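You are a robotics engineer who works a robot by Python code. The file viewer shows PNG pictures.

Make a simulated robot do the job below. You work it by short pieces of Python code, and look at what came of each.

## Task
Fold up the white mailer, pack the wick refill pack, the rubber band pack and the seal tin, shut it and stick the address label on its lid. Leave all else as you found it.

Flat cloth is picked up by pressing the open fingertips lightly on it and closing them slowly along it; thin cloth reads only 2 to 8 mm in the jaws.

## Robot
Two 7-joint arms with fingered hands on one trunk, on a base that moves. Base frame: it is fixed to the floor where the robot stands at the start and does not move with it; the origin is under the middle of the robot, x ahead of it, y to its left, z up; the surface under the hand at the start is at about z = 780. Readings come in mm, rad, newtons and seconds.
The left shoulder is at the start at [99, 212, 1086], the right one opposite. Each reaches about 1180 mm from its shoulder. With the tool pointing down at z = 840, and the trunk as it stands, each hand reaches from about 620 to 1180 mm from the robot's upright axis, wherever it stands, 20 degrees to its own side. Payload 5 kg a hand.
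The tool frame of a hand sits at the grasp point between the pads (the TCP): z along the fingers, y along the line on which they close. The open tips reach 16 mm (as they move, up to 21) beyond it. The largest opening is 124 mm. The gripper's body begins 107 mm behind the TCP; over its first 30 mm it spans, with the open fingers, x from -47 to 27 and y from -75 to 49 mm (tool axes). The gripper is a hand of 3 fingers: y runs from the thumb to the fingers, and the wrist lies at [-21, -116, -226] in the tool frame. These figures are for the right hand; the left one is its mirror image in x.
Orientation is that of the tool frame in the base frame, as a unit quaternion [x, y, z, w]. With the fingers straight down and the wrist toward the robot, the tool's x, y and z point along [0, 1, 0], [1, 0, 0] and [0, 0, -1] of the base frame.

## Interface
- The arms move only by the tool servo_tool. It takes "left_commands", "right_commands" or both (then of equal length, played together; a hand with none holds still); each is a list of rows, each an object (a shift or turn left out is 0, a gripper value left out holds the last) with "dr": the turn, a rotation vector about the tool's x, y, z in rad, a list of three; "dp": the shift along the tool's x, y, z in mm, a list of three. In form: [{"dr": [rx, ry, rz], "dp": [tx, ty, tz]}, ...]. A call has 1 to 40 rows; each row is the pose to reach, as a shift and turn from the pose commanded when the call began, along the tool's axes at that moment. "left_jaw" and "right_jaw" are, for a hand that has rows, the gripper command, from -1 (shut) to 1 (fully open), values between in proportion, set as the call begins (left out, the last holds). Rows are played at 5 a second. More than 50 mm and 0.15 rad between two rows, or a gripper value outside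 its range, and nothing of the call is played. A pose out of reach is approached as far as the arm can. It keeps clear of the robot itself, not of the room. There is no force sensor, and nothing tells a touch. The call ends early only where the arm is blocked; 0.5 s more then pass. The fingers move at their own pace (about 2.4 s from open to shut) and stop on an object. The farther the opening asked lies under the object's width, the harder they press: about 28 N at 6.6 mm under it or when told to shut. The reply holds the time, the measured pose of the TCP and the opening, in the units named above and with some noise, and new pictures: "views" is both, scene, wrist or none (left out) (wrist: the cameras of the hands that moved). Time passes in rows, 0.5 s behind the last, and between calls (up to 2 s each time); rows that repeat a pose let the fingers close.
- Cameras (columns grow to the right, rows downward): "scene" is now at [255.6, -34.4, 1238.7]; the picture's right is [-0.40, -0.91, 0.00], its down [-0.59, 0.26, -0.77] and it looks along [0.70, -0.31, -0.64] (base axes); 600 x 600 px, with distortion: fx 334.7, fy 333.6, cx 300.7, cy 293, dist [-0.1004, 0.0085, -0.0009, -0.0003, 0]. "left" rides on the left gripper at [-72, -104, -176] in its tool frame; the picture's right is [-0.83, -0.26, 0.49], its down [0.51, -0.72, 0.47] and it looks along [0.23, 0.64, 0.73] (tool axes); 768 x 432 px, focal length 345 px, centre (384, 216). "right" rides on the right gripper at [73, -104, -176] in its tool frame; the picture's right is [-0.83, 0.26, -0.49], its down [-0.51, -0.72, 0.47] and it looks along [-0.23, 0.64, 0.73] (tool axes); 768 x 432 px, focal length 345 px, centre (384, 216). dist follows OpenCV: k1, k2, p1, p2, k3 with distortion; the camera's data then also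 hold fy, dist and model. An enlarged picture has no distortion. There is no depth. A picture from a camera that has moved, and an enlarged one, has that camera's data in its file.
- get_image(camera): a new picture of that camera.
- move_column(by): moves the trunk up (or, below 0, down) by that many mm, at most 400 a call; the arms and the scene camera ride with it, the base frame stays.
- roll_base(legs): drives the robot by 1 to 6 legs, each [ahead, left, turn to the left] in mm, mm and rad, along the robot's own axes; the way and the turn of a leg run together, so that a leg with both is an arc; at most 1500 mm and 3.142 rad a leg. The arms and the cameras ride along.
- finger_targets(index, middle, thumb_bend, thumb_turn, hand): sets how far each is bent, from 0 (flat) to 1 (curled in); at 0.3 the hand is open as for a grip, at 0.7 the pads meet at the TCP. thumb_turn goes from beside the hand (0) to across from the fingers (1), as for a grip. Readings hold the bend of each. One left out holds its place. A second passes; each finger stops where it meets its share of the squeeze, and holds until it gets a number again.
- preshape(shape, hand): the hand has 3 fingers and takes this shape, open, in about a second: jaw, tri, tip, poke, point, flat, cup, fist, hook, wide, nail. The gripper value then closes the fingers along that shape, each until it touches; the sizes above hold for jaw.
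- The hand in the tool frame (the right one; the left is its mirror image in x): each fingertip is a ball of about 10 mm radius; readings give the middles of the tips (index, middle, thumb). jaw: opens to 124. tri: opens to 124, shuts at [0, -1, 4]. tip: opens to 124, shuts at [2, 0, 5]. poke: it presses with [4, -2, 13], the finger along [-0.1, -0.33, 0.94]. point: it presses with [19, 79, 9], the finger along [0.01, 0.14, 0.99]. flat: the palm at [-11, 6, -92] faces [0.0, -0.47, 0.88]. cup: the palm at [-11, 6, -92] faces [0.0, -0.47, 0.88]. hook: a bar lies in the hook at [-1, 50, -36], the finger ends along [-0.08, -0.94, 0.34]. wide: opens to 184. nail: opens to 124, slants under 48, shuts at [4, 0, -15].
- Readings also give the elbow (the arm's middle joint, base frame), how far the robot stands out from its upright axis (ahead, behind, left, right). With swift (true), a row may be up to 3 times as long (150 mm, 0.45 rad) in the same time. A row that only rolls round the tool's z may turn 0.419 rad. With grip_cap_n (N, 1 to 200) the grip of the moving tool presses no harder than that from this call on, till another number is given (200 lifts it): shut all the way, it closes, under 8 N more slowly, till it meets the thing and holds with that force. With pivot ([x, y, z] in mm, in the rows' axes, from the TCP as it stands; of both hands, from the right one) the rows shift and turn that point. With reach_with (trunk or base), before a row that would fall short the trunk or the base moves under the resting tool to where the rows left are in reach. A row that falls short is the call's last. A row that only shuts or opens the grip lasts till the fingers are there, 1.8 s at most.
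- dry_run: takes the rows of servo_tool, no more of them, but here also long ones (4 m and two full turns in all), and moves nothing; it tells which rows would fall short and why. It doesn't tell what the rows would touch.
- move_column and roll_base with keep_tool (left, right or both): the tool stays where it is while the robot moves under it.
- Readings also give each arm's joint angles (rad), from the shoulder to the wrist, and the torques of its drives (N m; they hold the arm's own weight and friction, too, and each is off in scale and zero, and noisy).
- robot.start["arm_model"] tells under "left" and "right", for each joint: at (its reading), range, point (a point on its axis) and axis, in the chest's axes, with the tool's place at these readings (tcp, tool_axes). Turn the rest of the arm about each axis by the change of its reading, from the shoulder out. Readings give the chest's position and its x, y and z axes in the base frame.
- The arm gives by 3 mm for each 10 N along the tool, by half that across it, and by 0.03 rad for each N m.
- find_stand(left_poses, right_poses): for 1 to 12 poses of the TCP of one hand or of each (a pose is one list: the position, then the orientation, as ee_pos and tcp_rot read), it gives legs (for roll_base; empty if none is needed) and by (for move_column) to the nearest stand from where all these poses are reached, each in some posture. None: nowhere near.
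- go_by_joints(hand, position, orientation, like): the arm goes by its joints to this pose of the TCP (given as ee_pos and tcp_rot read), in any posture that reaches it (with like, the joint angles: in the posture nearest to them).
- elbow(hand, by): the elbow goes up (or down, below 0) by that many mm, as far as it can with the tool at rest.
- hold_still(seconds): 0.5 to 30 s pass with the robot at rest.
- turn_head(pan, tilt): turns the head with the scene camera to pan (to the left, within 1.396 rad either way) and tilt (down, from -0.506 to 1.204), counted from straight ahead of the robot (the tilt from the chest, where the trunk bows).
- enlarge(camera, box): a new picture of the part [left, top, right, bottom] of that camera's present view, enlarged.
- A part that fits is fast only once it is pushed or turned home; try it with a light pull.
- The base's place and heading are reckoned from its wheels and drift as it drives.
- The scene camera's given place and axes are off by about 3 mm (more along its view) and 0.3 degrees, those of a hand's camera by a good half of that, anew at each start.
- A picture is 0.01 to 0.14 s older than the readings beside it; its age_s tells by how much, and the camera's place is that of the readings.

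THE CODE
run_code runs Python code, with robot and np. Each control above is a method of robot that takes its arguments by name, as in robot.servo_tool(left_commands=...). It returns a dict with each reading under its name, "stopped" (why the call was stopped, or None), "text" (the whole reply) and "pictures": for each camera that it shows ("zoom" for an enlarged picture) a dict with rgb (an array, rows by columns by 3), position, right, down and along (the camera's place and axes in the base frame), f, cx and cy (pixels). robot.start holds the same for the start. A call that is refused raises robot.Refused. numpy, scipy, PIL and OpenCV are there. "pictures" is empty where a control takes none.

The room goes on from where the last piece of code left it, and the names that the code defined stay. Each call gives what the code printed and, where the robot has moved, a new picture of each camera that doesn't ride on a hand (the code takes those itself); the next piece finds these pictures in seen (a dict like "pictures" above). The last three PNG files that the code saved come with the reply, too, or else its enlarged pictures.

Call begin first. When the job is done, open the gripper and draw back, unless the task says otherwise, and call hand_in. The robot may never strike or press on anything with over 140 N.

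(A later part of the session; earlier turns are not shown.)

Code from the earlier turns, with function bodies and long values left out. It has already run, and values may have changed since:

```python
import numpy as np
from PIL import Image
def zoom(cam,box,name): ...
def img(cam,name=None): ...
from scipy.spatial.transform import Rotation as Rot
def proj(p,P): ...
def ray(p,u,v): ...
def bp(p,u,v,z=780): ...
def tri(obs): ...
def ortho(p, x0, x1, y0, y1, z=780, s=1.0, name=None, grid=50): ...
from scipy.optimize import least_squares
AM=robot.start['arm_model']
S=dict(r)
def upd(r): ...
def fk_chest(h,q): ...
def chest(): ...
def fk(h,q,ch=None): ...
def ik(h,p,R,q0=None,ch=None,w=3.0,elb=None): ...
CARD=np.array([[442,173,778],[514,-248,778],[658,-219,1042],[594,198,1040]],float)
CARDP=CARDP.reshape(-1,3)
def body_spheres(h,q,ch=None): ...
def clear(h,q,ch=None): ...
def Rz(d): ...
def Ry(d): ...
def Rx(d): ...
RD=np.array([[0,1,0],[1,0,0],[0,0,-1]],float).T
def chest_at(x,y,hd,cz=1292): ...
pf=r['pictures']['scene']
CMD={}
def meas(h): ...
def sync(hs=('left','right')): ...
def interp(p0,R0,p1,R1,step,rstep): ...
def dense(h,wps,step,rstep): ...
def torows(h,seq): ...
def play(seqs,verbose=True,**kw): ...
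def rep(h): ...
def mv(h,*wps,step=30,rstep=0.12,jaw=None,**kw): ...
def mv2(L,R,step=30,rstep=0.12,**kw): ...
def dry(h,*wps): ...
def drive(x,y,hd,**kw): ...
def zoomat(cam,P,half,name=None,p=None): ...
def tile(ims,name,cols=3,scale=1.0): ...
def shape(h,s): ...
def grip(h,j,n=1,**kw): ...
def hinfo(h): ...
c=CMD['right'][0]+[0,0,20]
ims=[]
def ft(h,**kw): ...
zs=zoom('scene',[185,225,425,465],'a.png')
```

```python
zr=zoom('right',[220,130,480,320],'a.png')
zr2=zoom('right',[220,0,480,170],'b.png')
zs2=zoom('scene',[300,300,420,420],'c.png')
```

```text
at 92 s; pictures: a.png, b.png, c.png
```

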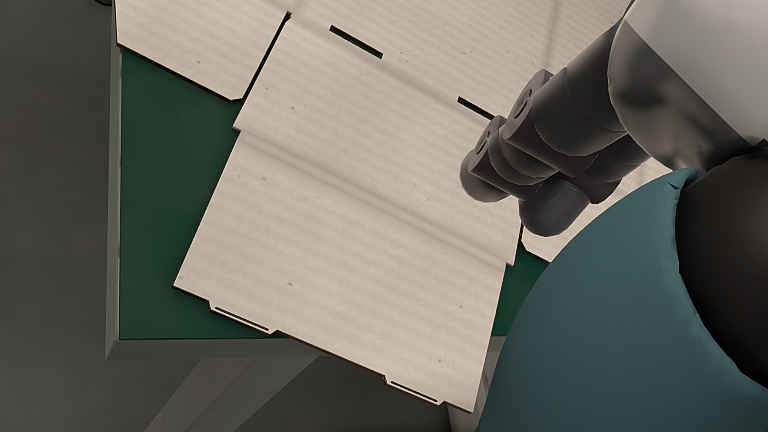

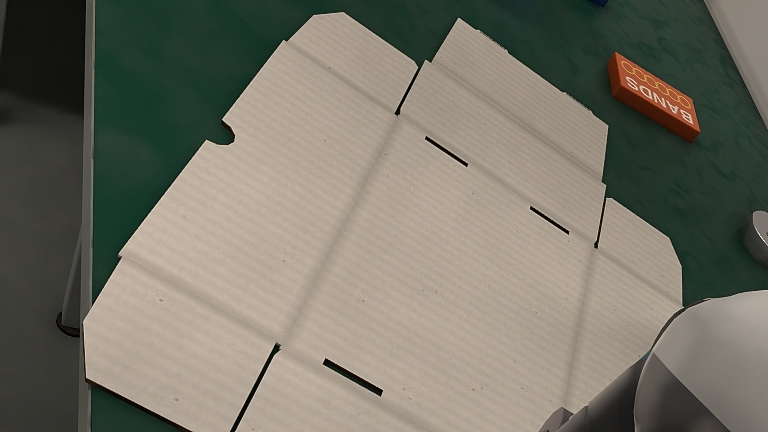

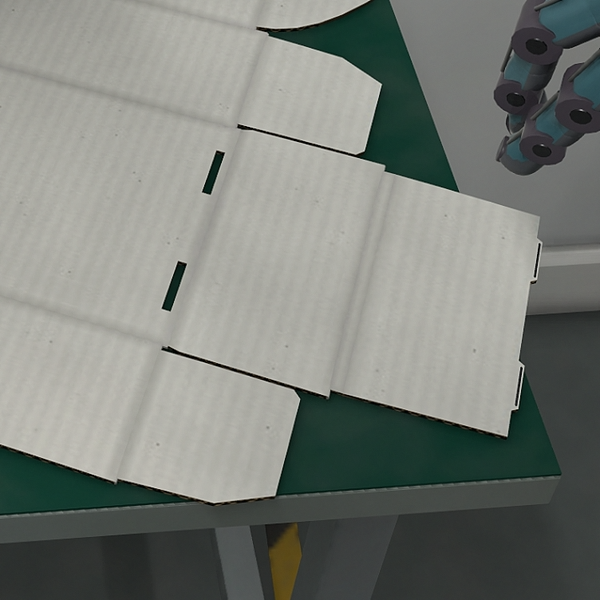

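```python
P={}
for k,a,b in [('tabcorner',(zs2,561,474),(zr,119,339)),('innerR_f',(zs2,508,436),(zr,174,285)),('innerR_b',(zs2,540,216),(zr,473,410)),('outerR_f',(zs2,329,396),(zr,233,127)),('outerR_b',(zs2,385,165),(zr,514,264)),
 ('slotRf_f',(zs2,166,309),(zr,331,28)),('slotRf_b',(zs2,182,262),(zr,382,55)),('earFR',(zs2,276,496),(zr,117,43)),('earFR2',(zs2,300,399),(zr,229,99)),('wallFR',(zs2,116,482),(zr2,119,255)),
 ('wallFL',(zs,123,351),(zr2,283,41)),('earFL',(zs,71,317),(zr2,344,13)),('innerL_f',(zs,27,247),(zr2,459,18)),('innerL_b',(zs,90,168),(zr2,608,126)),('slotLf_f',(zs,171,278),(zr2,426,138)),('slotLb_b',(zs,210,210),(zr2,568,232)),('outerL_f',(zs,90,272),(zr2,426,60)),('outerL_b',(zs,153,181),(zr2,606,184))]:
    X,e=tri([a,b]); P[k]=X; print(k,X,e)
```

```text
tabcorner [ 526.3 -859.4  771.1] [0.5 0.5]
innerR_f [ 541.6 -836.4  775.9] [0.9 0.9]
innerR_b [ 675.3 -871.7  776.2] [2.2 2.2]
outerR_f [ 555.6 -754.6  776.6] [0.8 0.8]
outerR_b [ 702.8 -793.6  777.5] [2.5 2.5]
slotRf_f [ 597.9 -676.9  778.4] [1.3 1.3]
slotRf_b [ 627.  -684.6  779.2] [1.6 1.6]
earFR [ 500.7 -727.4  777.8] [0.6 0.6]
earFR2 [ 551.8 -740.7  777.9] [0.7 0.7]
wallFR [ 501.5 -655.4  778.2] [0.7 0.7]
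wallFL [ 559.2 -437.2  780.2] [0.6 0.6]
earFL [ 594.6 -375.1  781.4] [1.2 1.2]
innerL_f [ 682.6 -300.5  781.7] [1.2 1.2]
innerL_b [ 814.5 -335.9  781.5] [1.7 1.7]
slotLf_f [ 653.1 -466.9  781.5] [1.3 1.3]
slotLb_b [ 758.3 -492.4  780.2] [2.1 2.1]
outerL_f [ 654.3 -378.8  781.2] [1.3 1.3]
outerL_b [ 799.7 -417.   781.3] [2.4 2.4]
at 92 s; pictures: none, as the robot has not moved
```

```python
print('fan base',bp(pf,245,181,790))
FAN=bp(pf,245,181,790); 
d=ray(pf,240,120); t=np.linalg.norm((FAN-pf['position'])[:2])/np.linalg.norm(d[:2]); FANH=pf['position']+t*d; print(FANH, 35/334*t)
TH=9.4; TC=np.array([524,-858,0.]); ZT=776.
def T(a,b,z=0): return TC+Rz(TH)@np.array([a,b,0])+[0,0,ZT+z]
def Tinv(p): return Rz(-TH)@(np.array(p)-TC)-[0,0,ZT]
CARD+= [0,-18,0]; CARDP+=[0,-18,0]
def clear(h,q,ch=None):
    sp=body_spheres(h,q,ch)
    dc=min((np.min(np.linalg.norm(CARDP-c,axis=1))-rr,n) for c,rr,n in sp)
    dz=min((c[2]-rr-ZT,n) for c,rr,n in sp)
    df=min((np.linalg.norm(c-FANH)-rr-160,n) for c,rr,n in sp)
    dw=min((612-Tinv(c)[0]-rr,n) for c,rr,n in sp)
    return 'card %d %s, table %d %s, fan %d %s, wall %d %s'%(*dc,*dz,*df,*dw)
BC=np.array([678,-584.7,0]); BH=-14.4
def B(X,Y,z=0): return BC*[1,1,0]+Rz(BH)@np.array([X,Y,0])+[0,0,ZT+z]
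def Binv(p): return Rz(-BH)@(np.array(p)-BC*[1,1,0])-[0,0,ZT]
mv('right',([620,-960,950],Rz(70)@RD))
mv('left',(B(-50,20,200),Rz(BH)@RD),jaw=0.2)
mv('left',B(-50,20,40))
print(S['left_joint torques'],S['left_fingertips'],S['chest position'])
```

```text
fan base [  356.  -1511.3   790. ]
[  348.4 -1513.2  1034.9] 143.2829797889526
right pos [ 621.5 -959.1  949.8] err [ 1.5  0.9 -0.2] rerr [-2.  2.  1.] w 123.0 clr card 641 fing, table 211 thumb, fan 173 upper, wall 472 fing q [-0.82, 1.96, 0.88, 1.74, 2.2, -0.73, -0.97]
left pos [ 635.5 -553.   976.9] err [ 1.  -0.1  0.9] rerr [0. 3. 3.] w 73.9 clr card 202 fore, table 239 thumb, fan 746 cam, wall 374 fing q [1.5, 0.68, -1.17, 1.96, 0.79, -1.36, 0.84]
left pos [ 636.3 -552.3  815.5] err [ 1.8  0.6 -0.5] rerr [-2.  3.  3.] w 73.9 clr card 154 fore, table 77 thumb, fan 742 cam, wall 374 fing q [1.31, 0.66, -1.25, 1.84, 0.58, -1.14, 0.86]
[35.53, 8.63, 17.5, 10.35, -0.56, 1.52, -0.11] [[-7.8, 47.0, 5.1], [15.2, 47.3, 5.0], [0.1, -47.8, 4.2]] [-33.7, -650.4, 1292.4]
at 97 s; pictures: scene
```

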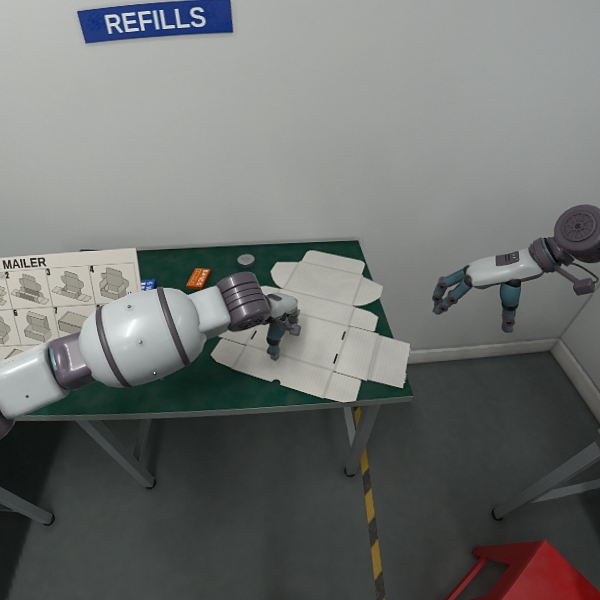

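```python
def jac(h):
    q=np.array(S[h+'_joint angles']); _,t,R=fk(h,q); J=np.zeros((6,7))
    for i in range(7):
        dq=q.copy(); dq[i]+=1e-4; _,t2,R2=fk(h,dq)
        J[:3,i]=(t2-t)/1e-4/1000; J[3:,i]=Rot.from_matrix(R2@R.T).as_rotvec()/1e-4
    return J
def tq(h): return np.array(S[h+'_joint torques'])
WQ=np.array([1/0.6,1/0.6,1/0.5,1/0.5,1/0.15,1/0.15,1/0.1])
def force(h,t0):
    J=jac(h)[:3]; return -np.linalg.lstsq(J.T*WQ[:,None],(tq(h)-t0)*WQ,rcond=None)[0]
def tipw(h,i=0):
    p,R=meas(h); return p+R@np.array(S[h+'_fingertips'][i])
def probe(h,d,n,t0=None,fmax=None,show=True):
    t0=tq(h) if t0 is None else t0
    d=np.array(d,float); u=d/np.linalg.norm(d)
    for k in range(n):
        mv(h,CMD[h][0]+d,verbose=False)
        F=force(h,t0); p=meas(h)[0]
        if show: print(CMD[h][0],p-CMD[h][0],'F',F,'tips z',np.array([tipw(h,i)[2] for i in range(3)]),S[h+'_gripper_width'])
        if fmax and -F@u>fmax: break
mv('left',B(-50,20,27))
probe('left',[0,0,-2],8,fmax=12)
```

```text
left pos [ 634.8 -553.4  803. ] err [ 0.3 -0.5  0. ] rerr [-3.  0.  3.] w 73.9 clr card 151 fore, table 64 thumb, fan 741 cam, wall 375 fing q [1.3, 0.65, -1.26, 1.82, 0.56, -1.12, 0.86]
[ 634.5 -552.9  801. ] [ 1.2 -1.1 -0.2] F [-0.   0.4 -0. ] tips z [795.7 795.8 796.6] 73.9
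[ 634.5 -552.9  799. ] [0.7 0.3 0.4] F [-0.3 -0.   1.1] tips z [794.3 794.4 795.2] 73.9
[ 634.5 -552.9  797. ] [0.7 0.3 2.1] F [1.  0.  2.7] tips z [794.  794.1 794.9] 73.4
[ 634.5 -552.9  795. ] [0.6 1.5 3.4] F [-0.2  1.3  8.6] tips z [793.4 793.5 794.1] 73.9
[ 634.5 -552.9  793. ] [0.7 1.4 5.5] F [-0.5  1.4 12.3] tips z [794.2 793.6 794.1] 74.6
at 99 s; pictures: scene
```

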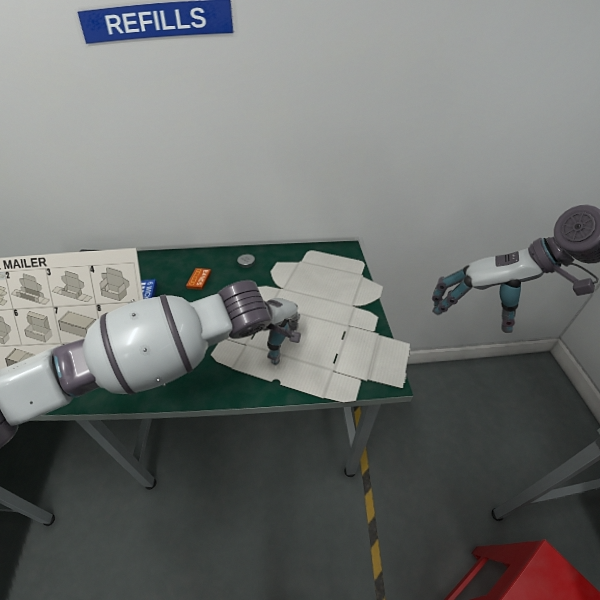

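```python
ZT=780.
mv('left',CMD['left'][0]+[0,0,3])
def drag(h,c0,h0,c1,h1,step=12):
    p,R=CMD[h]; n=int(max(np.linalg.norm((c1-c0)[:2])/step,abs(h1-h0)/3))+1; seq=[]
    for k in range(1,n+1):
        s=k/n; Q=Rz((h1-h0)*s); c=(c0+(c1-c0)*s)*[1,1,0]
        seq.append((c+Q@(p-c0*[1,1,0]),Q@R))
    return play({h:seq})
c1=T(150,105); 
drag('left',BC,BH,c1,9.4)
BC=c1*[1,1,0]; BH=9.4
zs=zoom('scene',[215,235,475,495],'a.png')
ortho(zs,400,1100,-1100,-400,z=783,s=1.3,name='c.png',grid=50)
```

```text
left pos [ 634.9 -551.9  798.7] err [0.4 1.  2.7] rerr [-5. -4.  3.] w 74.1 clr card 150 fore, table 55 thumb, fan 742 cam, wall 375 fing q [1.3, 0.66, -1.27, 1.82, 0.56, -1.11, 0.87]
left pos [ 602.8 -717.3  798.3] err [0.6 1.  2.3] rerr [ 5. -4.  2.] w 74.0 clr card 213 upper, table 57 thumb, fan 536 cam, wall 432 fing q [1.24, 0.28, -1.29, 1.76, 0.25, -1.59, 1.35]
at 103 s; pictures: scene, a.png, c.png
```

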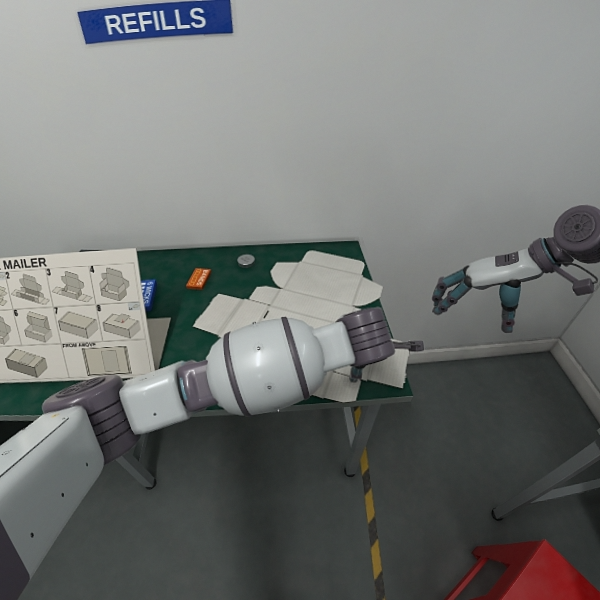

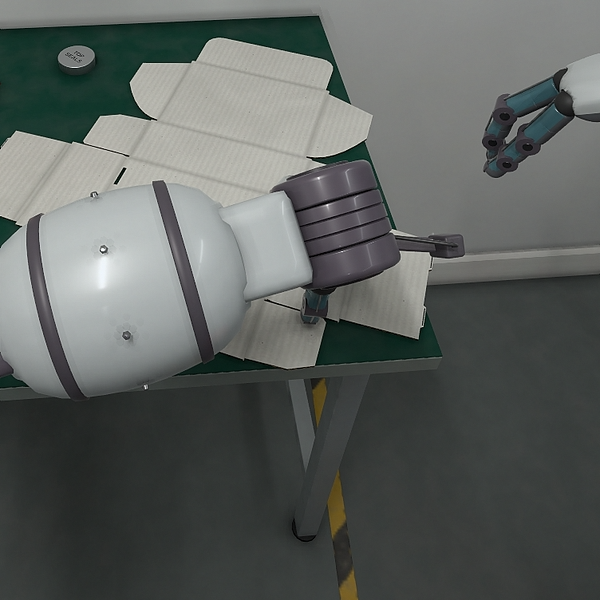

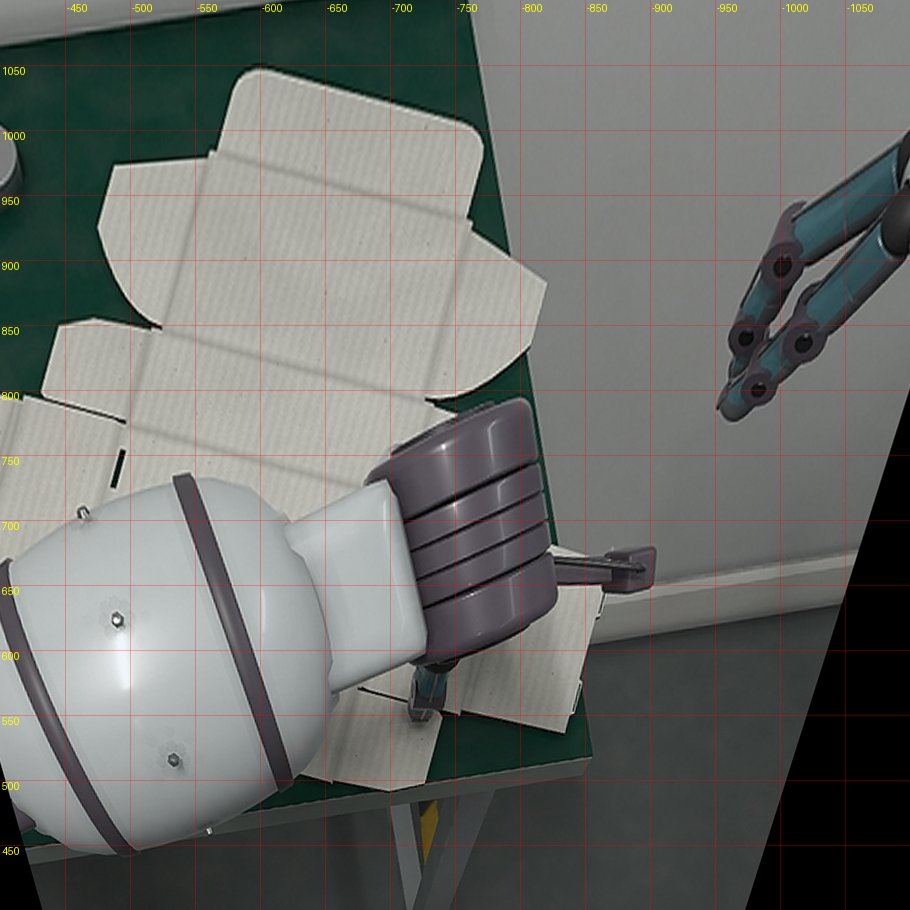

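```python
BC=np.array([671,-585,0.]); BH=-14.4
def tqa(h,n=3):
    a=[]
    for k in range(n):
        mv(h,CMD[h][0],verbose=False); a.append(tq(h))
    return np.mean(a,0)
def Fa(h,t0,n=3):
    t=tqa(h,n); S[h+'_joint torques']=list(t); return force(h,t0)
t1=tqa('left')
mv('left',CMD['left'][0]+[0,0,10]); t0=tqa('left')
S['left_joint torques']=list(t1); print('F at end of drag',force('left',t0))
mv('left',(B(-10,10,60),Rz(BH)@RD))
ft('left',index=0.2,middle=0.25,thumb_bend=0.3,thumb_turn=0.1); hinfo('left')
upd(robot.hold_still(seconds=1)); hinfo('left')
print(tipw('left',0),tipw('left',1),tipw('left',2))
pl=img('left','a.png')
```

```text
left pos [ 602.6 -718.6  805.8] err [ 0.4 -0.3 -0.2] rerr [-0.  3.  0.] w 73.6 clr card 212 upper, table 65 thumb, fan 536 cam, wall 432 fing q [1.25, 0.28, -1.28, 1.77, 0.26, -1.6, 1.34]
F at end of drag [0.5 1.5 4.3]
left pos [ 665.  -572.9  840.5] err [ 1.2 -0.1  0.5] rerr [-0. -3.  3.] w 73.8 clr card 157 fore, table 98 thumb, fan 725 cam, wall 351 fing q [1.35, 0.59, -1.23, 1.78, 0.61, -1.17, 0.83]
fingers 149.2 [0.23, 0.25, 0.34, 0.76] [[-10.2, 85.7, -2.8], [16.2, 82.3, 4.2], [-41.6, -75.4, -3.9]]
fingers 158.1 [0.21, 0.25, 0.18, 0.56] [[-10.8, 89.8, -4.5], [16.2, 82.3, 4.2], [-78.7, -70.6, -19.2]]
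[ 749.7 -605.4  845.2] [ 749.  -577.4  836.5] [ 577.5 -632.3  859.5]
at 110 s; pictures: scene, a.png
```

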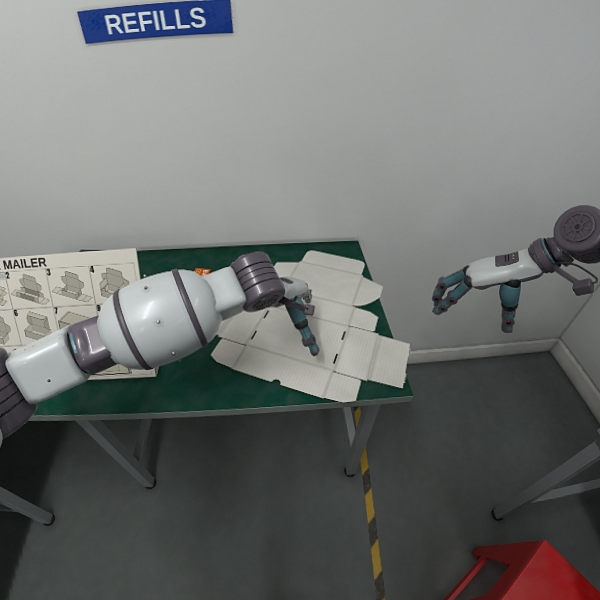

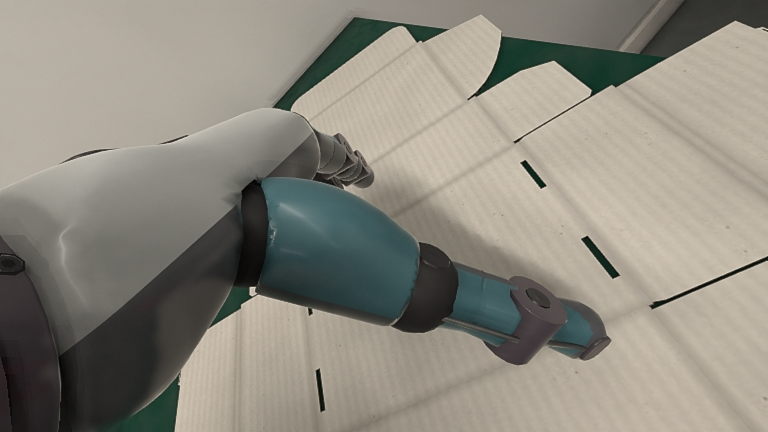

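```python
ft('left',index=0.2,middle=0.12,thumb_bend=0.3,thumb_turn=0.1); upd(robot.hold_still(seconds=2)); hinfo('left')
print(tipw('left',0),tipw('left',1),tipw('left',2))
```

```text
fingers 178.6 [0.21, 0.12, 0.29, 0.11] [[-10.8, 89.8, -4.5], [16.0, 109.9, -6.6], [-130.5, -43.2, -80.6]]
[ 749.7 -605.4  845.2] [ 775.7 -584.3  847.4] [ 591.4 -689.2  920.9]
at 113 s; pictures: scene
```

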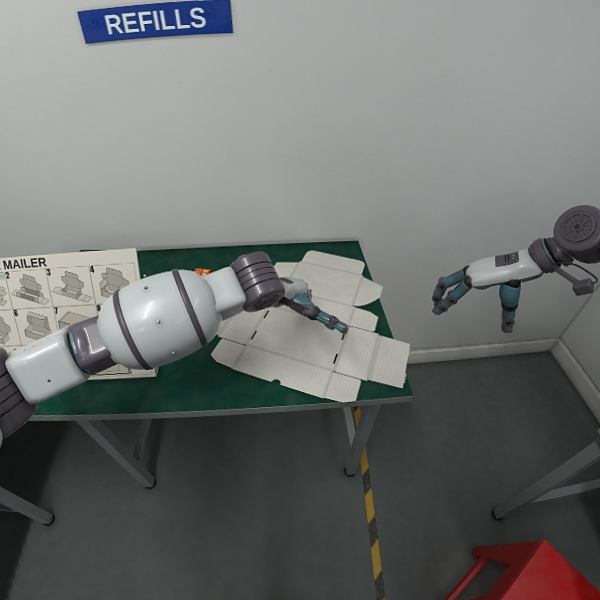

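```python
mv('left',CMD['left'][0]+[-25,0,-46]); t0=tqa('left')
probe('left',[0,0,-2],8,t0=t0,fmax=6)
za=zoom('scene',[240,235,420,415],'a.png')
mv('left',CMD['left'][0]+[-10,-18,0],step=5); print(Fa('left',t0)); hinfo('left')
zb=zoom('scene',[240,235,420,415],'b.png')
```

```text
left pos [ 639.  -573.1  795.3] err [ 0.2 -0.3  1.3] rerr [-0. -3.  8.] w 178.6 clr card 156 fore, table 53 thumb, fan 722 cam, wall 375 fing q [1.27, 0.61, -1.24, 1.8, 0.53, -1.14, 0.86]
[ 638.8 -572.8  792. ] [-0.6 -0.6  1.4] F [-0.5  0.4  0.5] tips z [798.1 800.2 875.6] 178.6
[ 638.8 -572.8  790. ] [ 0.3 -1.2 -0.6] F [-1.   0.5  1.1] tips z [794.1 796.3 871.3] 178.6
[ 638.8 -572.8  788. ] [ 0.5 -1.9  0.6] F [-0.1  0.2  0.1] tips z [793.3 795.4 870.8] 178.6
[ 638.8 -572.8  786. ] [-0.3 -0.7  0.2] F [-0.1 -0.   1.5] tips z [790.3 793.1 868.1] 178.9
[ 638.8 -572.8  784. ] [-0.5 -0.2  0.7] F [-0.   0.2  2.2] tips z [790.1 792.1 866.6] 178.8
[ 638.8 -572.8  782. ] [2.8 0.4 3.8] F [ 4.  -0.9  6.7] tips z [790.1 794.3 867.6] 177.4
left pos [ 630.9 -590.8  783. ] err [2.1 0.  1. ] rerr [-7. -8.  5.] w 178.5 clr card 162 fore, table 40 thumb, fan 706 cam, wall 386 fing q [1.26, 0.59, -1.26, 1.8, 0.49, -1.14, 0.9]
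[ 2.  -0.   4.5]
fingers 180.7 [0.16, 0.12, 0.29, 0.11] [[-12.1, 94.5, -7.6], [14.8, 110.6, -7.2], [-129.7, -42.0, -82.1]]
at 122 s; pictures: scene, a.png, b.png
```

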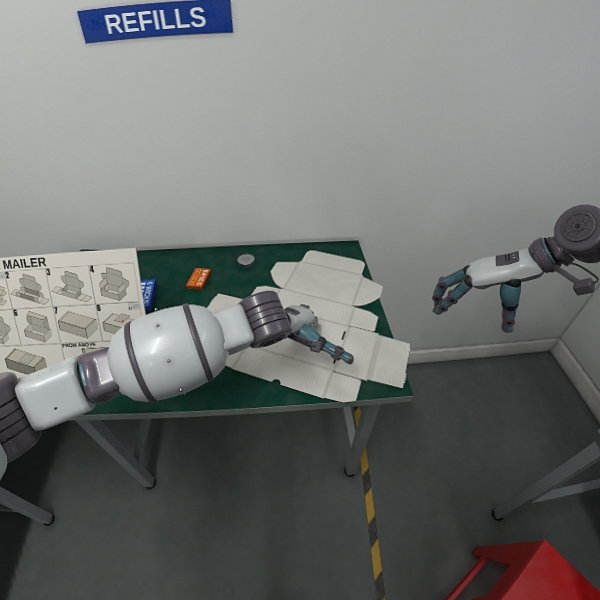

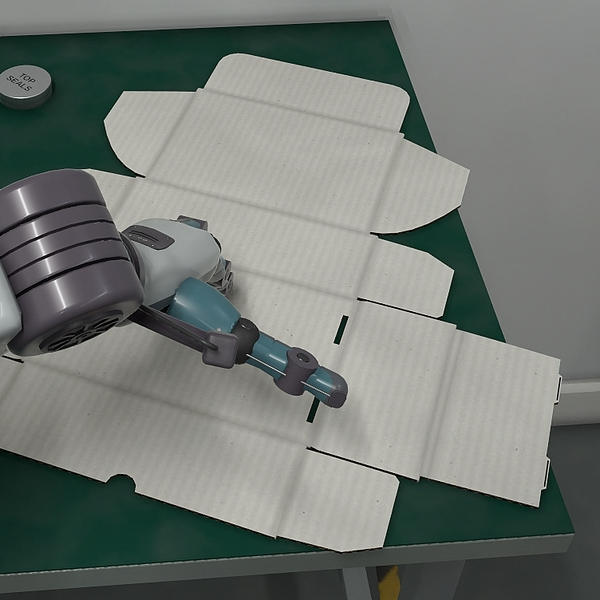

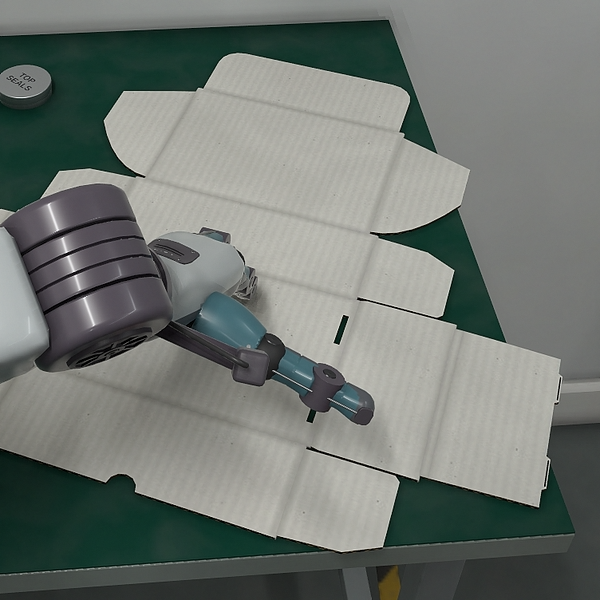

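```python
def Rh(yaw,up=0,roll=0): return Rz(yaw)@Ry(-up)@Rx(roll)@RD
TIP={}
def settip(h,i=0): TIP[h]=np.array(S[h+'_fingertips'][i],float); return TIP[h]
def tp(h,P,R): return (np.array(P,float)-R@TIP[h],R)
def tipc(h): return CMD[h][0]+CMD[h][1]@TIP[h]
mv('left',CMD['left'][0]+[0,0,20]); 
ft('left',index=0.2,middle=0.15); upd(robot.hold_still(seconds=1)); hinfo('left'); settip('left')
RL=Rh(BH-10)
mv('left',tp('left',B(10,10,25),RL)); t0L=tqa('left')
mv('left',tp('left',B(10,10,10),RL),step=5)
probe('left',[0,0,-2],8,t0=t0L,fmax=8)
shape('right','point'); ft('right',index=0.0); upd(robot.hold_still(seconds=1)); hinfo('right'); settip('right')
RR=Rh(100,18)
dry('right',tp('right',[872,-880,850],RR),tp('right',[872,-860,755],RR))
q,e=ik('right',*tp('right',[872,-860,755],RR)); print(q,e,clear('right',q))
```

```text
left pos [ 629.  -591.4  801.7] err [ 0.2 -0.6 -0.3] rerr [-3. -2. -2.] w 178.5 clr card 166 fore, table 59 thumb, fan 705 cam, wall 387 fing q [1.28, 0.59, -1.25, 1.82, 0.52, -1.17, 0.88]
fingers 179.3 [0.19, 0.15, 0.29, 0.11] [[-10.3, 89.9, -5.1], [15.0, 102.5, -2.9], [-129.7, -42.0, -82.1]]
left pos [ 607.9 -532.6  799.1] err [ 2.3 -1.3 -0.8] rerr [-7.  0.  1.] w 179.3 clr card 151 fore, table 56 thumb, fan 780 cam, wall 402 fing q [1.28, 0.74, -1.26, 1.87, 0.66, -1.0, 0.67]
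left pos [ 606.  -532.1  786.2] err [ 0.4 -0.8  1.3] rerr [-10.  -7.   6.] w 179.3 clr card 148 fore, table 44 thumb, fan 779 cam, wall 402 fing q [1.26, 0.74, -1.26, 1.86, 0.64, -0.98, 0.68]
[ 605.6 -531.3  782.9] [ 0.9 -1.1  2.5] F [ 1.2 -1.6  3.5] tips z [793.3 790.2 866.9] 179.4
[ 605.6 -531.3  780.9] [ 1.3 -0.7  2.6] F [ 1.7 -1.1  5.9] tips z [790.1 789.1 864.6] 179.0
[ 605.6 -531.3  778.9] [ 1.5 -0.1  4.6] F [ 1.2 -0.3  8. ] tips z [791.  790.1 864.4] 179.0
[ 605.6 -531.3  776.9] [ 0.9 -0.8  5.9] F [ 2.5 -1.5  9.5] tips z [792.5 789.4 863. ] 179.6
fingers 67.2 [0.0, 1.0, 1.0, 0.86] [[15.7, 118.6, -30.4], [-14.0, -7.7, -70.3], [23.0, 37.8, -31.6]]
right hand would fall short: row 1, 2 (row 1: joint 1, 5 at its end (1 is at the shoulder); short by 166.0 mm and 0.314 rad; the last pose is in reach with the trunk moved by -350.0 mm; with reach_with the robot looks for a place from which the rows are in reach)
right fingertips at the last pose, as now bent (base frame): [[872.0, -859.0, 754.0], [925.0, -985.0, 753.0], [878.0, -938.0, 730.0]]
[-1.2  2.5  0.8  0.9  2.9 -0.9 -2. ] 200.34545585326305 card 634 fing, table 50 fing, fan 268 upper, wall 309 wrist
at 135 s; pictures: scene
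```

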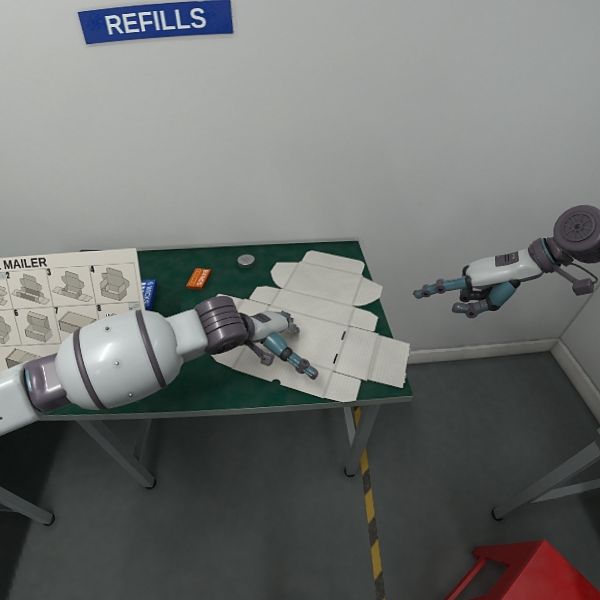

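```python
rng=np.random.default_rng(0)
def margin(h,q):
    rg=np.array(AM[h]['range']); return np.min(np.minimum(q-rg[:,0],rg[:,1]-q))
def ik_best(h,p,R,ch=None,n=12,q0=None):
    rg=np.array(AM[h]['range']); mid=rg.mean(1); half=(rg[:,1]-rg[:,0])/2; sols=[]
    for k in range(n):
        qs=mid+half*rng.uniform(-0.8,0.8,7) if (k or q0 is None) else np.clip(q0,rg[:,0]+.01,rg[:,1]-.01)
        def f(q):
            pts,t,Rq=fk(h,q,ch)
            return np.concatenate([t-p,300*Rot.from_matrix(Rq@R.T).as_rotvec(),6*((q-mid)/half)**3])
        s=least_squares(f,qs,bounds=(rg[:,0],rg[:,1]),max_nfev=60)
        e=np.linalg.norm(s.fun[:6])
        if not any(np.abs(s.x-o[0]).max()<0.2 for o in sols): sols.append((s.x,e,s.cost))
    sols.sort(key=lambda o:o[2]); return sols
def showik(h,p,R,ch=None,n=8,top=3):
    for q,e,c in ik_best(h,p,R,ch,n)[:top]:
        print('  ',np.round(q,2).tolist(),'e %.0f m %.2f'%(e,margin(h,q)),'elbow',fk(h,q,ch)[0][3],clear(h,q,ch))
for cz in (1292,1190):
    ch=chest_at(-79.6,-654.5,4.5,cz)
    for P,R in [([872,-815,755],Rh(55,12)),(B(75,-80,130),Rh(90,0)),(B(0,-80,110),Rh(90,0))]:
        print(cz,P); showik('right',*tp('right',P,R),ch)
```

```text
1292 [872, -815, 755]
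   [1.36, 0.69, -1.26, 0.85, -0.97, 0.71, 1.84] e 0 m 0.82 elbow [  342.7 -1113.1  1068.5] card 664 fing, table -54 thumb, fan 176 upper, wall 270 fing
   [1.13, 0.09, 0.57, 0.85, 0.54, -1.39, -1.46] e 0 m 0.49 elbow [ 338.5 -895.1  949.8] card 610 upper, table -54 thumb, fan 344 fore, wall 270 fing
   [1.81, 0.58, -2.45, 0.85, -2.68, -0.6, -1.96] e 0 m 0.12 elbow [  416.3 -1073.   1191. ] card 664 fing, table -54 thumb, fan 246 upper, wall 270 fing
1292 [ 723.7 -681.1  910. ]
   [1.47, 0.69, -1.08, 1.26, 1.73, -1.27, -1.11] e 0 m 0.74 elbow [  365.  -1114.7  1111.7] card 489 fing, table 137 thumb, fan 181 upper, wall 327 wrist
   [1.65, 0.74, -1.42, 1.26, -1.18, 1.12, 1.98] e 0 m 0.89 elbow [  377.9 -1128.8  1171.7] card 489 fing, table 137 thumb, fan 184 upper, wall 327 wrist
   [2.15, -0.29, 2.35, 1.26, 1.61, 1.42, 0.71] e 0 m 0.11 elbow [ 448.  -710.5 1342.7] card 489 fing, table 137 thumb, fan 497 cam, wall 327 wrist
1292 [ 651.1 -662.5  890. ]
   [1.37, 0.79, -1.08, 1.51, 1.68, -1.19, -0.98] e 0 m 0.82 elbow [  326.5 -1152.8  1095. ] card 457 fing, table 117 thumb, fan 140 upper, wall 396 wrist
   [1.59, 0.84, -1.41, 1.51, -1.27, 1.02, 2.12] e 0 m 0.88 elbow [  344.1 -1166.5  1158.8] card 457 fing, table 117 thumb, fan 143 upper, wall 396 wrist
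   [2.25, -0.33, 2.51, 1.51, 1.58, 1.31, 0.55] e 0 m 0.06 elbow [ 433.8 -691.6 1384.2] card 457 fing, table 117 thumb, fan 484 cam, wall 395 wrist
1190 [872, -815, 755]
   [1.62, 0.87, -1.41, 1.17, -1.02, 0.65, 2.09] e 0 m 0.91 elbow [  343.9 -1178.7  1033.9] card 664 fing, table -54 thumb, fan 109 upper, wall 270 fing
   [1.27, 0.73, -0.7, 1.17, -1.54, 0.94, 2.21] e 0 m 0.79 elbow [  313.1 -1140.    927.6] card 664 fing, table -54 thumb, fan 164 upper, wall 270 fing
   [2.05, -0.13, 2.21, 1.17, 2.16, 1.38, 0.94] e 0 m 0.27 elbow [ 490.2 -790.1 1139.4] card 519 upper, table -54 thumb, fan 394 fore, wall 270 fing
1190 [ 723.7 -681.1  910. ]
   [1.72, 0.78, -1.12, 1.4, 1.81, -1.32, -0.98] e 0 m 0.69 elbow [  384.  -1144.5  1060.9] card 489 fing, table 137 thumb, fan 146 upper, wall 327 wrist
   [1.9, 0.82, -1.43, 1.4, -1.16, 1.18, 2.11] e 0 m 0.83 elbow [  388.7 -1156.2  1117.8] card 489 fing, table 137 thumb, fan 143 upper, wall 327 wrist
   [2.47, -0.32, 2.4, 1.4, 1.5, 1.46, 0.72] e 0 m 0.08 elbow [ 444.6 -697.8 1326.2] card 489 fing, table 137 thumb, fan 497 cam, wall 327 wrist
1190 [ 651.1 -662.5  890. ]
   [1.63, 0.87, -1.11, 1.65, 1.76, -1.24, -0.85] e 0 m 0.77 elbow [  348.7 -1179.1  1046. ] card 457 fing, table 117 thumb, fan 109 upper, wall 396 wrist
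   [1.84, 0.91, -1.42, 1.65, -1.24, 1.09, 2.25] e 0 m 0.76 elbow [  356.4 -1190.2  1105.8] card 457 fing, table 117 thumb, fan 105 upper, wall 396 wrist
   [-0.7, 2.35, 0.85, 1.65, -0.65, 0.73, 1.92] e 0 m 0.22 elbow [  382.9 -1153.5  1278.8] card 457 fing, table 117 thumb, fan 210 upper, wall 396 wrist
at 135 s; pictures: none, as the robot has not moved
```

```python
def goj(h,p,R,like,check=True,doit=True):
    q,e=ik(h,p,R,like,w=0.5); q0=np.array(S[h+'_joint angles'])
    print('target',np.round(q,2).tolist(),round(e,1))
    if check:
        for s in np.linspace(0,1,7):
            qq=q0*(1-s)+q*s; print(round(s,2),fk(h,qq)[1],clear(h,qq))
    if doit:
        r=upd(robot.go_by_joints(hand=h,position=[float(x) for x in p],orientation=[float(x) for x in Rot.from_matrix(R).as_quat()],like=[float(x) for x in q]))
        print(r['stopped']); upd(robot.hold_still(seconds=0.5)); 
        pm,Rm=meas(h)
        CMD[h]=(np.array(p,float),R) if np.linalg.norm(pm-p)<4 else (pm,Rm)
        rep(h)
pR=tp('right',[780,-860,980],Rh(65,0))
goj('right',*pR,[1.47,0.69,-1.08,1.26,1.73,-1.27,-1.11],doit=False)
```

```text
target [1.45, 0.99, -1.01, 1.37, 1.74, -1.17, -0.84] 0.0
0.0 [ 621.  -960.2  949.9] card 641 fing, table 208 thumb, fan 174 upper, wall 473 fing
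0.17 [  617.9 -1121.7   989.7] card 803 fing, table 246 fing, fan 119 fore, wall 497 fing
0.33 [  589.3 -1220.4   984.7] card 906 fing, table 242 fing, fan 53 fore, wall 536 fing
0.5 [  579.5 -1239.1   942.5] card 929 fing, table 199 thumb, fan -1 fore, wall 547 fing
0.67 [  611.1 -1184.3   901.5] card 877 fing, table 156 thumb, fan -5 fore, wall 507 fing
0.83 [  674.1 -1083.4   899. ] card 779 fing, table 153 thumb, fan 56 fore, wall 431 fing
1.0 [ 744.1 -974.1  949.6] card 670 fing, table 207 thumb, fan 98 upper, wall 350 fing
at 135 s; pictures: none, as the robot has not moved
```

```python
def chk(h,qs,n=6):
    for a,b in zip(qs[:-1],qs[1:]):
        for s in np.linspace(0,1,n):
            qq=np.array(a)*(1-s)+np.array(b)*s; print(round(s,2),fk(h,qq)[1],clear(h,qq))
        print()
q0=np.array(S['right_joint angles'])
pA=(np.array([600,-880,1250.]),Rh(35)); qA,e=ik('right',*pA,[0.05,2.2,0.47,2.08,1.6,-0.87,0.5],w=0.5); print(qA,e)
pB=(np.array([660,-880,1280.]),Rh(35)); qB,e=ik('right',*pB,[1.8,0.9,-1.1,2.0,1.2,-1.6,-0.9],w=0.5); print(qB,e)
chk('right',[q0,qA,qB],7)
```

```text
[-0.1  2.1  0.6  2.   1.9 -0.8  0.2] 0.0010120935826745407
[ 1.8  1.  -0.9  1.8  1.5 -1.5  0.2] 0.0010411569931184275
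0.0 [ 621.  -960.2  949.9] card 641 fing, table 208 thumb, fan 174 upper, wall 473 fing
0.17 [ 626.5 -940.2 1003. ] card 627 fing, table 261 thumb, fan 199 upper, wall 460 fing
0.33 [ 627.8 -923.  1055.4] card 617 fing, table 313 fing, fan 226 upper, wall 451 fing
0.5 [ 625.4 -908.6 1106.6] card 614 fing, table 364 fing, fan 254 upper, wall 448 fing
0.67 [ 619.7 -896.7 1156.2] card 618 fing, table 414 fing, fan 283 upper, wall 449 fing
0.83 [ 611.1 -887.2 1204. ] card 629 fing, table 462 fing, fan 313 upper, wall 454 fing
1.0 [ 600. -880. 1250.] card 646 fing, table 506 upper, fan 344 upper, wall 463 fing

0.0 [ 600. -880. 1250.] card 646 fing, table 506 upper, fan 344 upper, wall 463 fing
0.17 [  591.2 -1013.1  1275.6] card 788 fing, table 490 upper, fan 311 upper, wall 495 fing
0.33 [  576.5 -1089.8  1262.2] card 866 fing, table 464 upper, fan 246 fore, wall 523 fing
0.5 [  581.1 -1101.7  1232.2] card 874 fing, table 438 upper, fan 187 fore, wall 520 fing
0.67 [  607.1 -1056.7  1215.6] card 824 fing, table 387 upper, fan 124 upper, wall 484 fing
0.83 [ 639.3 -974.5 1231.2] card 743 fing, table 375 upper, fan 98 upper, wall 438 fing
1.0 [ 660. -880. 1280.] card 660 fing, table 418 upper, fan 145 upper, wall 404 fing
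at 135 s; pictures: none, as the robot has not moved
```

```python
mv('right',pA)
goj('right',*pB,qB,check=False)
mv('right',tp('right',[860,-850,900],Rh(55,12)))
pr=img('right','a.png')
```

```text
right pos [ 601.1 -878.8 1247.1] err [ 1.1  1.2 -2.9] rerr [ 1.  2. -0.] w 67.3 clr card 645 fing, table 495 upper, fan 300 upper, wall 462 fing q [-0.22, 2.04, 0.82, 1.99, 1.83, -0.92, 0.25]
target [1.8, 1.0, -0.86, 1.81, 1.46, -1.52, 0.22] 0.0
None
right pos [ 660.  -882.  1279.9] err [ 0.  -2.  -0.1] rerr [3. 1. 1.] w 67.1 clr card 662 fing, table 416 upper, fan 144 upper, wall 404 fing q [1.8, 1.0, -0.85, 1.81, 1.46, -1.52, 0.22]
right pos [ 811.2 -949.7  846.9] err [ 1.3 -0.8  1.3] rerr [-2.  4. -4.] w 67.1 clr card 682 fing, table 92 thumb, fan 121 upper, wall 287 fing q [1.25, 0.83, -0.84, 1.16, 1.74, -0.93, -0.94]
at 151 s; pictures: scene, a.png
```

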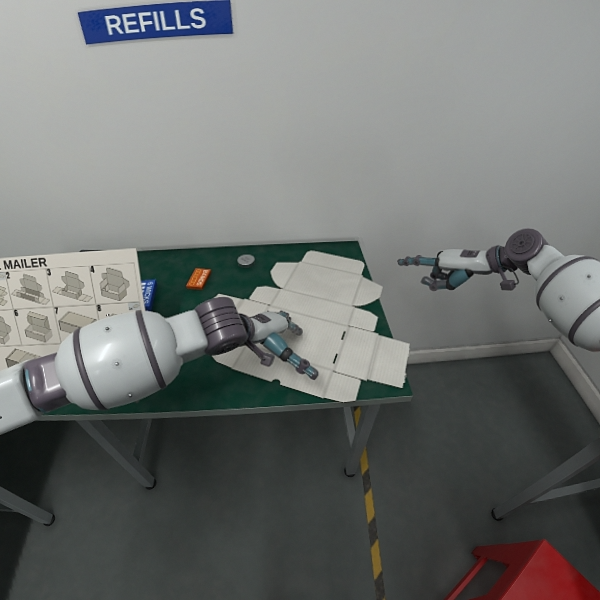

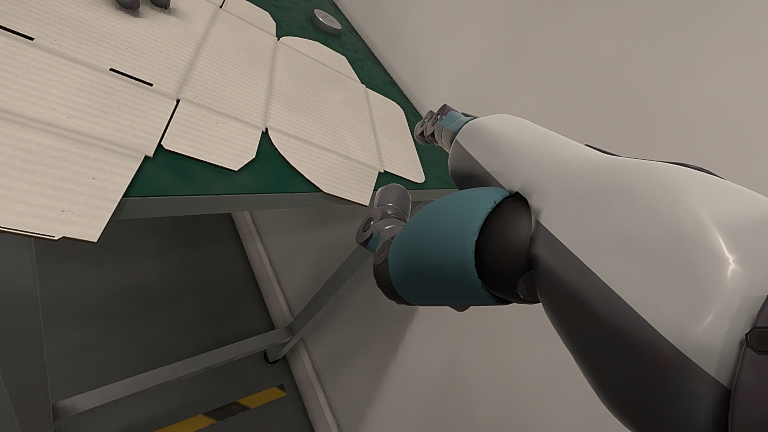

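```python
print(bp(pr,369,206,783),bp(pr,326,193,783),bp(pr,260,194,780),bp(pr,420,190,780),pr['position'],Tinv(bp(pr,260,194,780)))
print(Binv(bp(pr,110,70,783)),Binv(bp(pr,152,84,783)),Binv(bp(pr,267,130,783)),Binv(bp(pr,179,100,783)))
RR=Rh(55,12)
mv('right',tp('right',[865,-850,748],RR)); t0R=tqa('right')
mv('right',tp('right',[873,-814,748],RR),step=10); print(Fa('right',t0R),tipw('right'))
pr=img('right','a.png')
z=zoomat('scene',[860,-800,780],60,'b.png')
```

```text
[ 890.7 -824.1  783. ] [ 842.3 -812.7  783. ] [ 776.9 -820.3  780. ] [ 993.1 -783.9  780. ] [  671.4 -1020.9   998.5] [255.6  -4.1   0. ]
[  29.4 -112.9    3. ] [  58.7 -110.1    3. ] [ 159.9 -113.2    3. ] [  81.5 -118.3    3. ]
right pos [ 813.7 -950.5  694.6] err [-1.2 -1.6  1. ] rerr [ 3. -6. -4.] w 67.1 clr card 696 fing, table -59 thumb, fan 184 upper, wall 283 fing q [1.17, 0.65, -0.78, 0.84, 1.8, -0.88, -1.27]
right pos [ 822.8 -912.   694.4] err [-0.1  0.9  0.8] rerr [ 1. -5. -4.] w 67.1 clr card 663 fing, table -62 thumb, fan 199 upper, wall 270 fing q [1.18, 0.62, -0.82, 0.85, 1.79, -0.84, -1.22]
[-2.  -2.5  2.2] [ 871.2 -816.4  748.1]
at 161 s; pictures: scene, a.png, b.png
```

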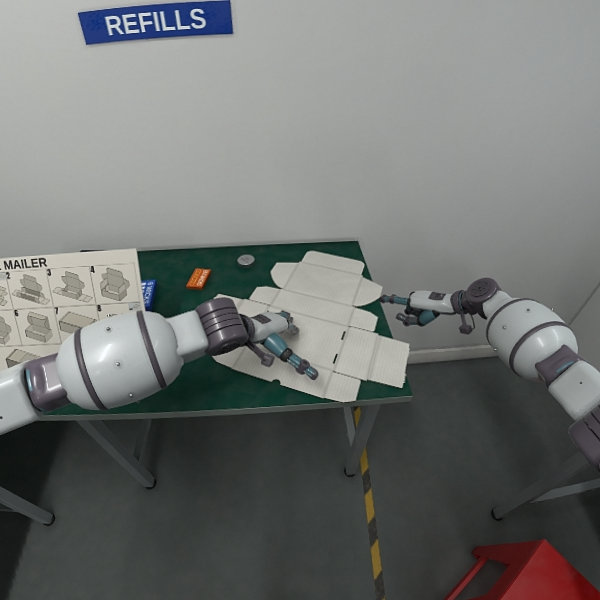

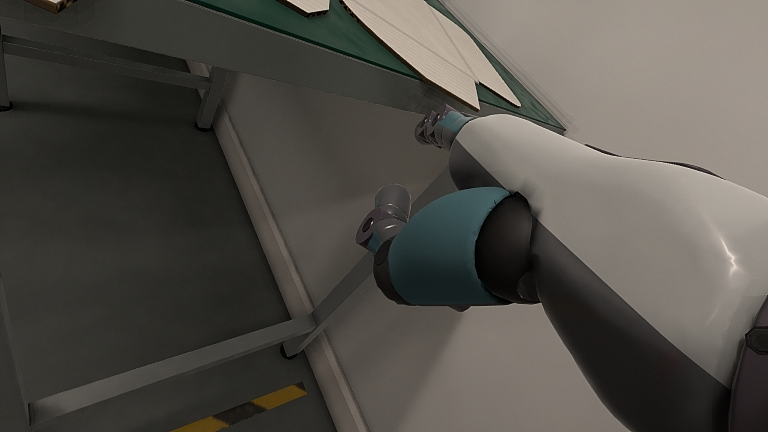

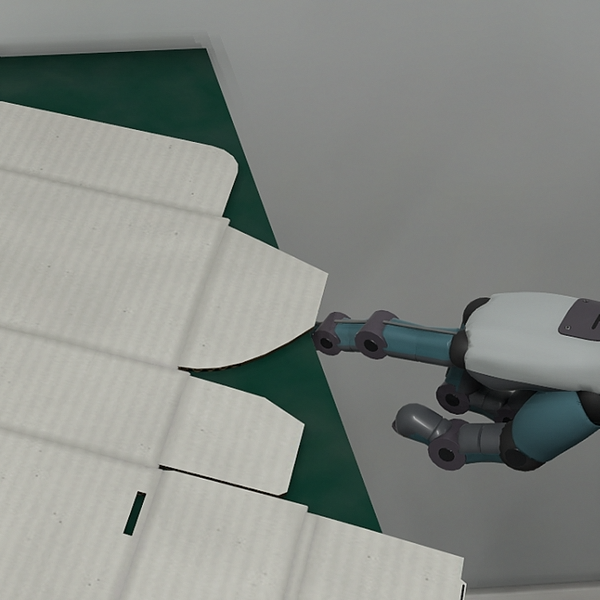

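```python
BC=np.array([676,-589,0.])
mv('right',tp('right',[885,-813,750],RR),tp('right',[885,-813,798],RR),step=5); print(Fa('right',t0R),tipw('right'))
pr=img('right','a.png')
z=zoomat('scene',[830,-700,780],90,'b.png')
```

```text
right pos [ 835.1 -912.3  743.4] err [ 0.2 -0.4 -0.2] rerr [ 1. -5. -4.] w 68.9 clr card 662 fing, table -10 thumb, fan 186 upper, wall 257 fing q [1.22, 0.65, -0.82, 0.91, 1.74, -0.87, -1.13]
[-1.8 -2.5 -0.6] [ 876.6 -812.2  788.4]
at 168 s; pictures: scene, a.png, b.png
```

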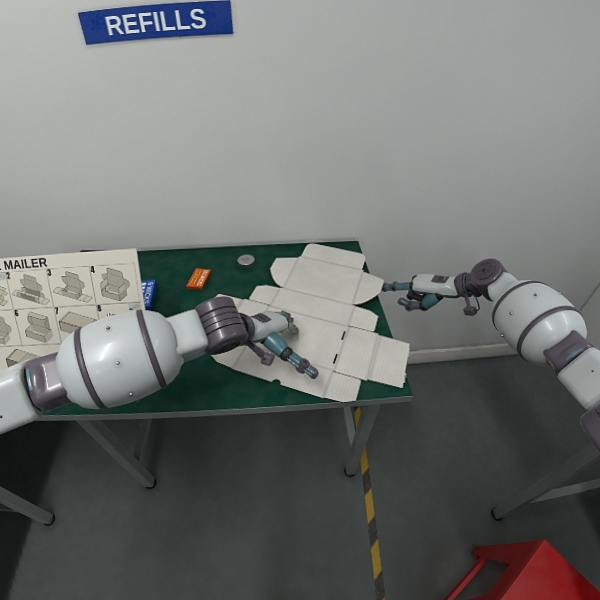

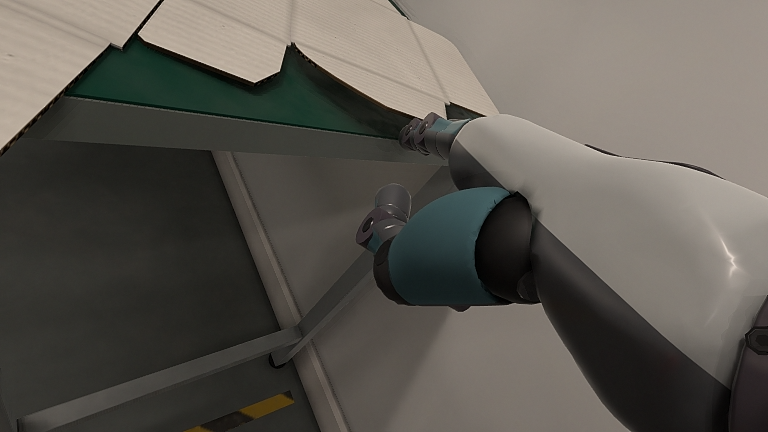

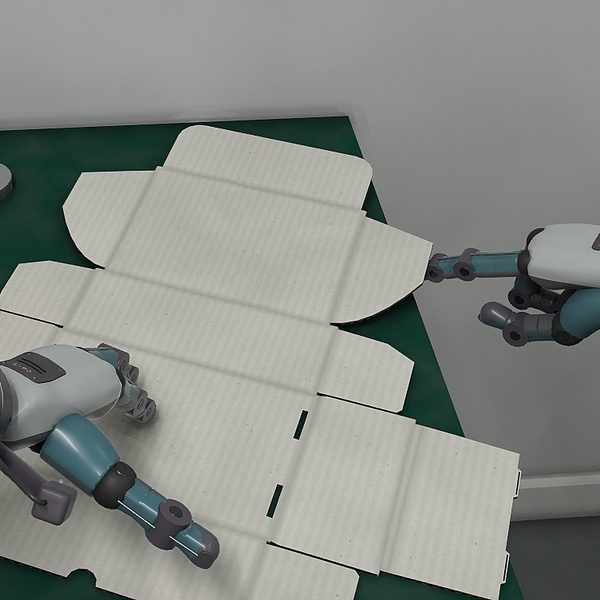

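```python
hinfo('right')
mv('right',tp('right',[885,-808,812],RR),step=5); hinfo('right'); print(tipw('right'),Binv(tipw('right')))
mv('right',tp('right',B(255,-130,50),Rh(60,15)),step=8); hinfo('right'); print(Binv(tipw('right')))
pr=img('right','a.png')
z=zoomat('scene',[830,-700,780],90,'b.png')
```

```text
fingers 60.3 [0.05, 1.0, 1.0, 0.86] [[23.8, 111.6, -23.0], [-14.0, -7.7, -70.3], [23.0, 37.8, -31.6]]
right pos [ 835.8 -905.9  757.1] err [ 0.9  1.  -0.5] rerr [-0. -3. -4.] w 64.7 clr card 654 fing, table 2 thumb, fan 180 upper, wall 256 fing q [1.24, 0.67, -0.86, 0.96, 1.75, -0.86, -1.08]
fingers 64.7 [0.01, 1.0, 1.0, 0.86] [[22.6, 117.4, -28.3], [-14.0, -7.7, -70.3], [23.0, 37.8, -31.6]]
[ 880.1 -803.9  809.3] [ 251.1 -157.4   29.3]
right pos [ 851.2 -878.   769.3] err [ 0.3  0.6 -0.6] rerr [ 3.  3. -1.] w 67.4 clr card 634 fing, table 9 thumb, fan 210 upper, wall 241 fing q [1.28, 0.6, -0.82, 0.85, 1.8, -0.95, -1.23]
fingers 67.4 [0.0, 1.0, 1.0, 0.86] [[13.2, 119.0, -30.0], [-14.0, -7.7, -70.3], [23.0, 37.8, -31.6]]
[ 258.  -129.7   49.2]
at 171 s; pictures: scene, a.png, b.png
```

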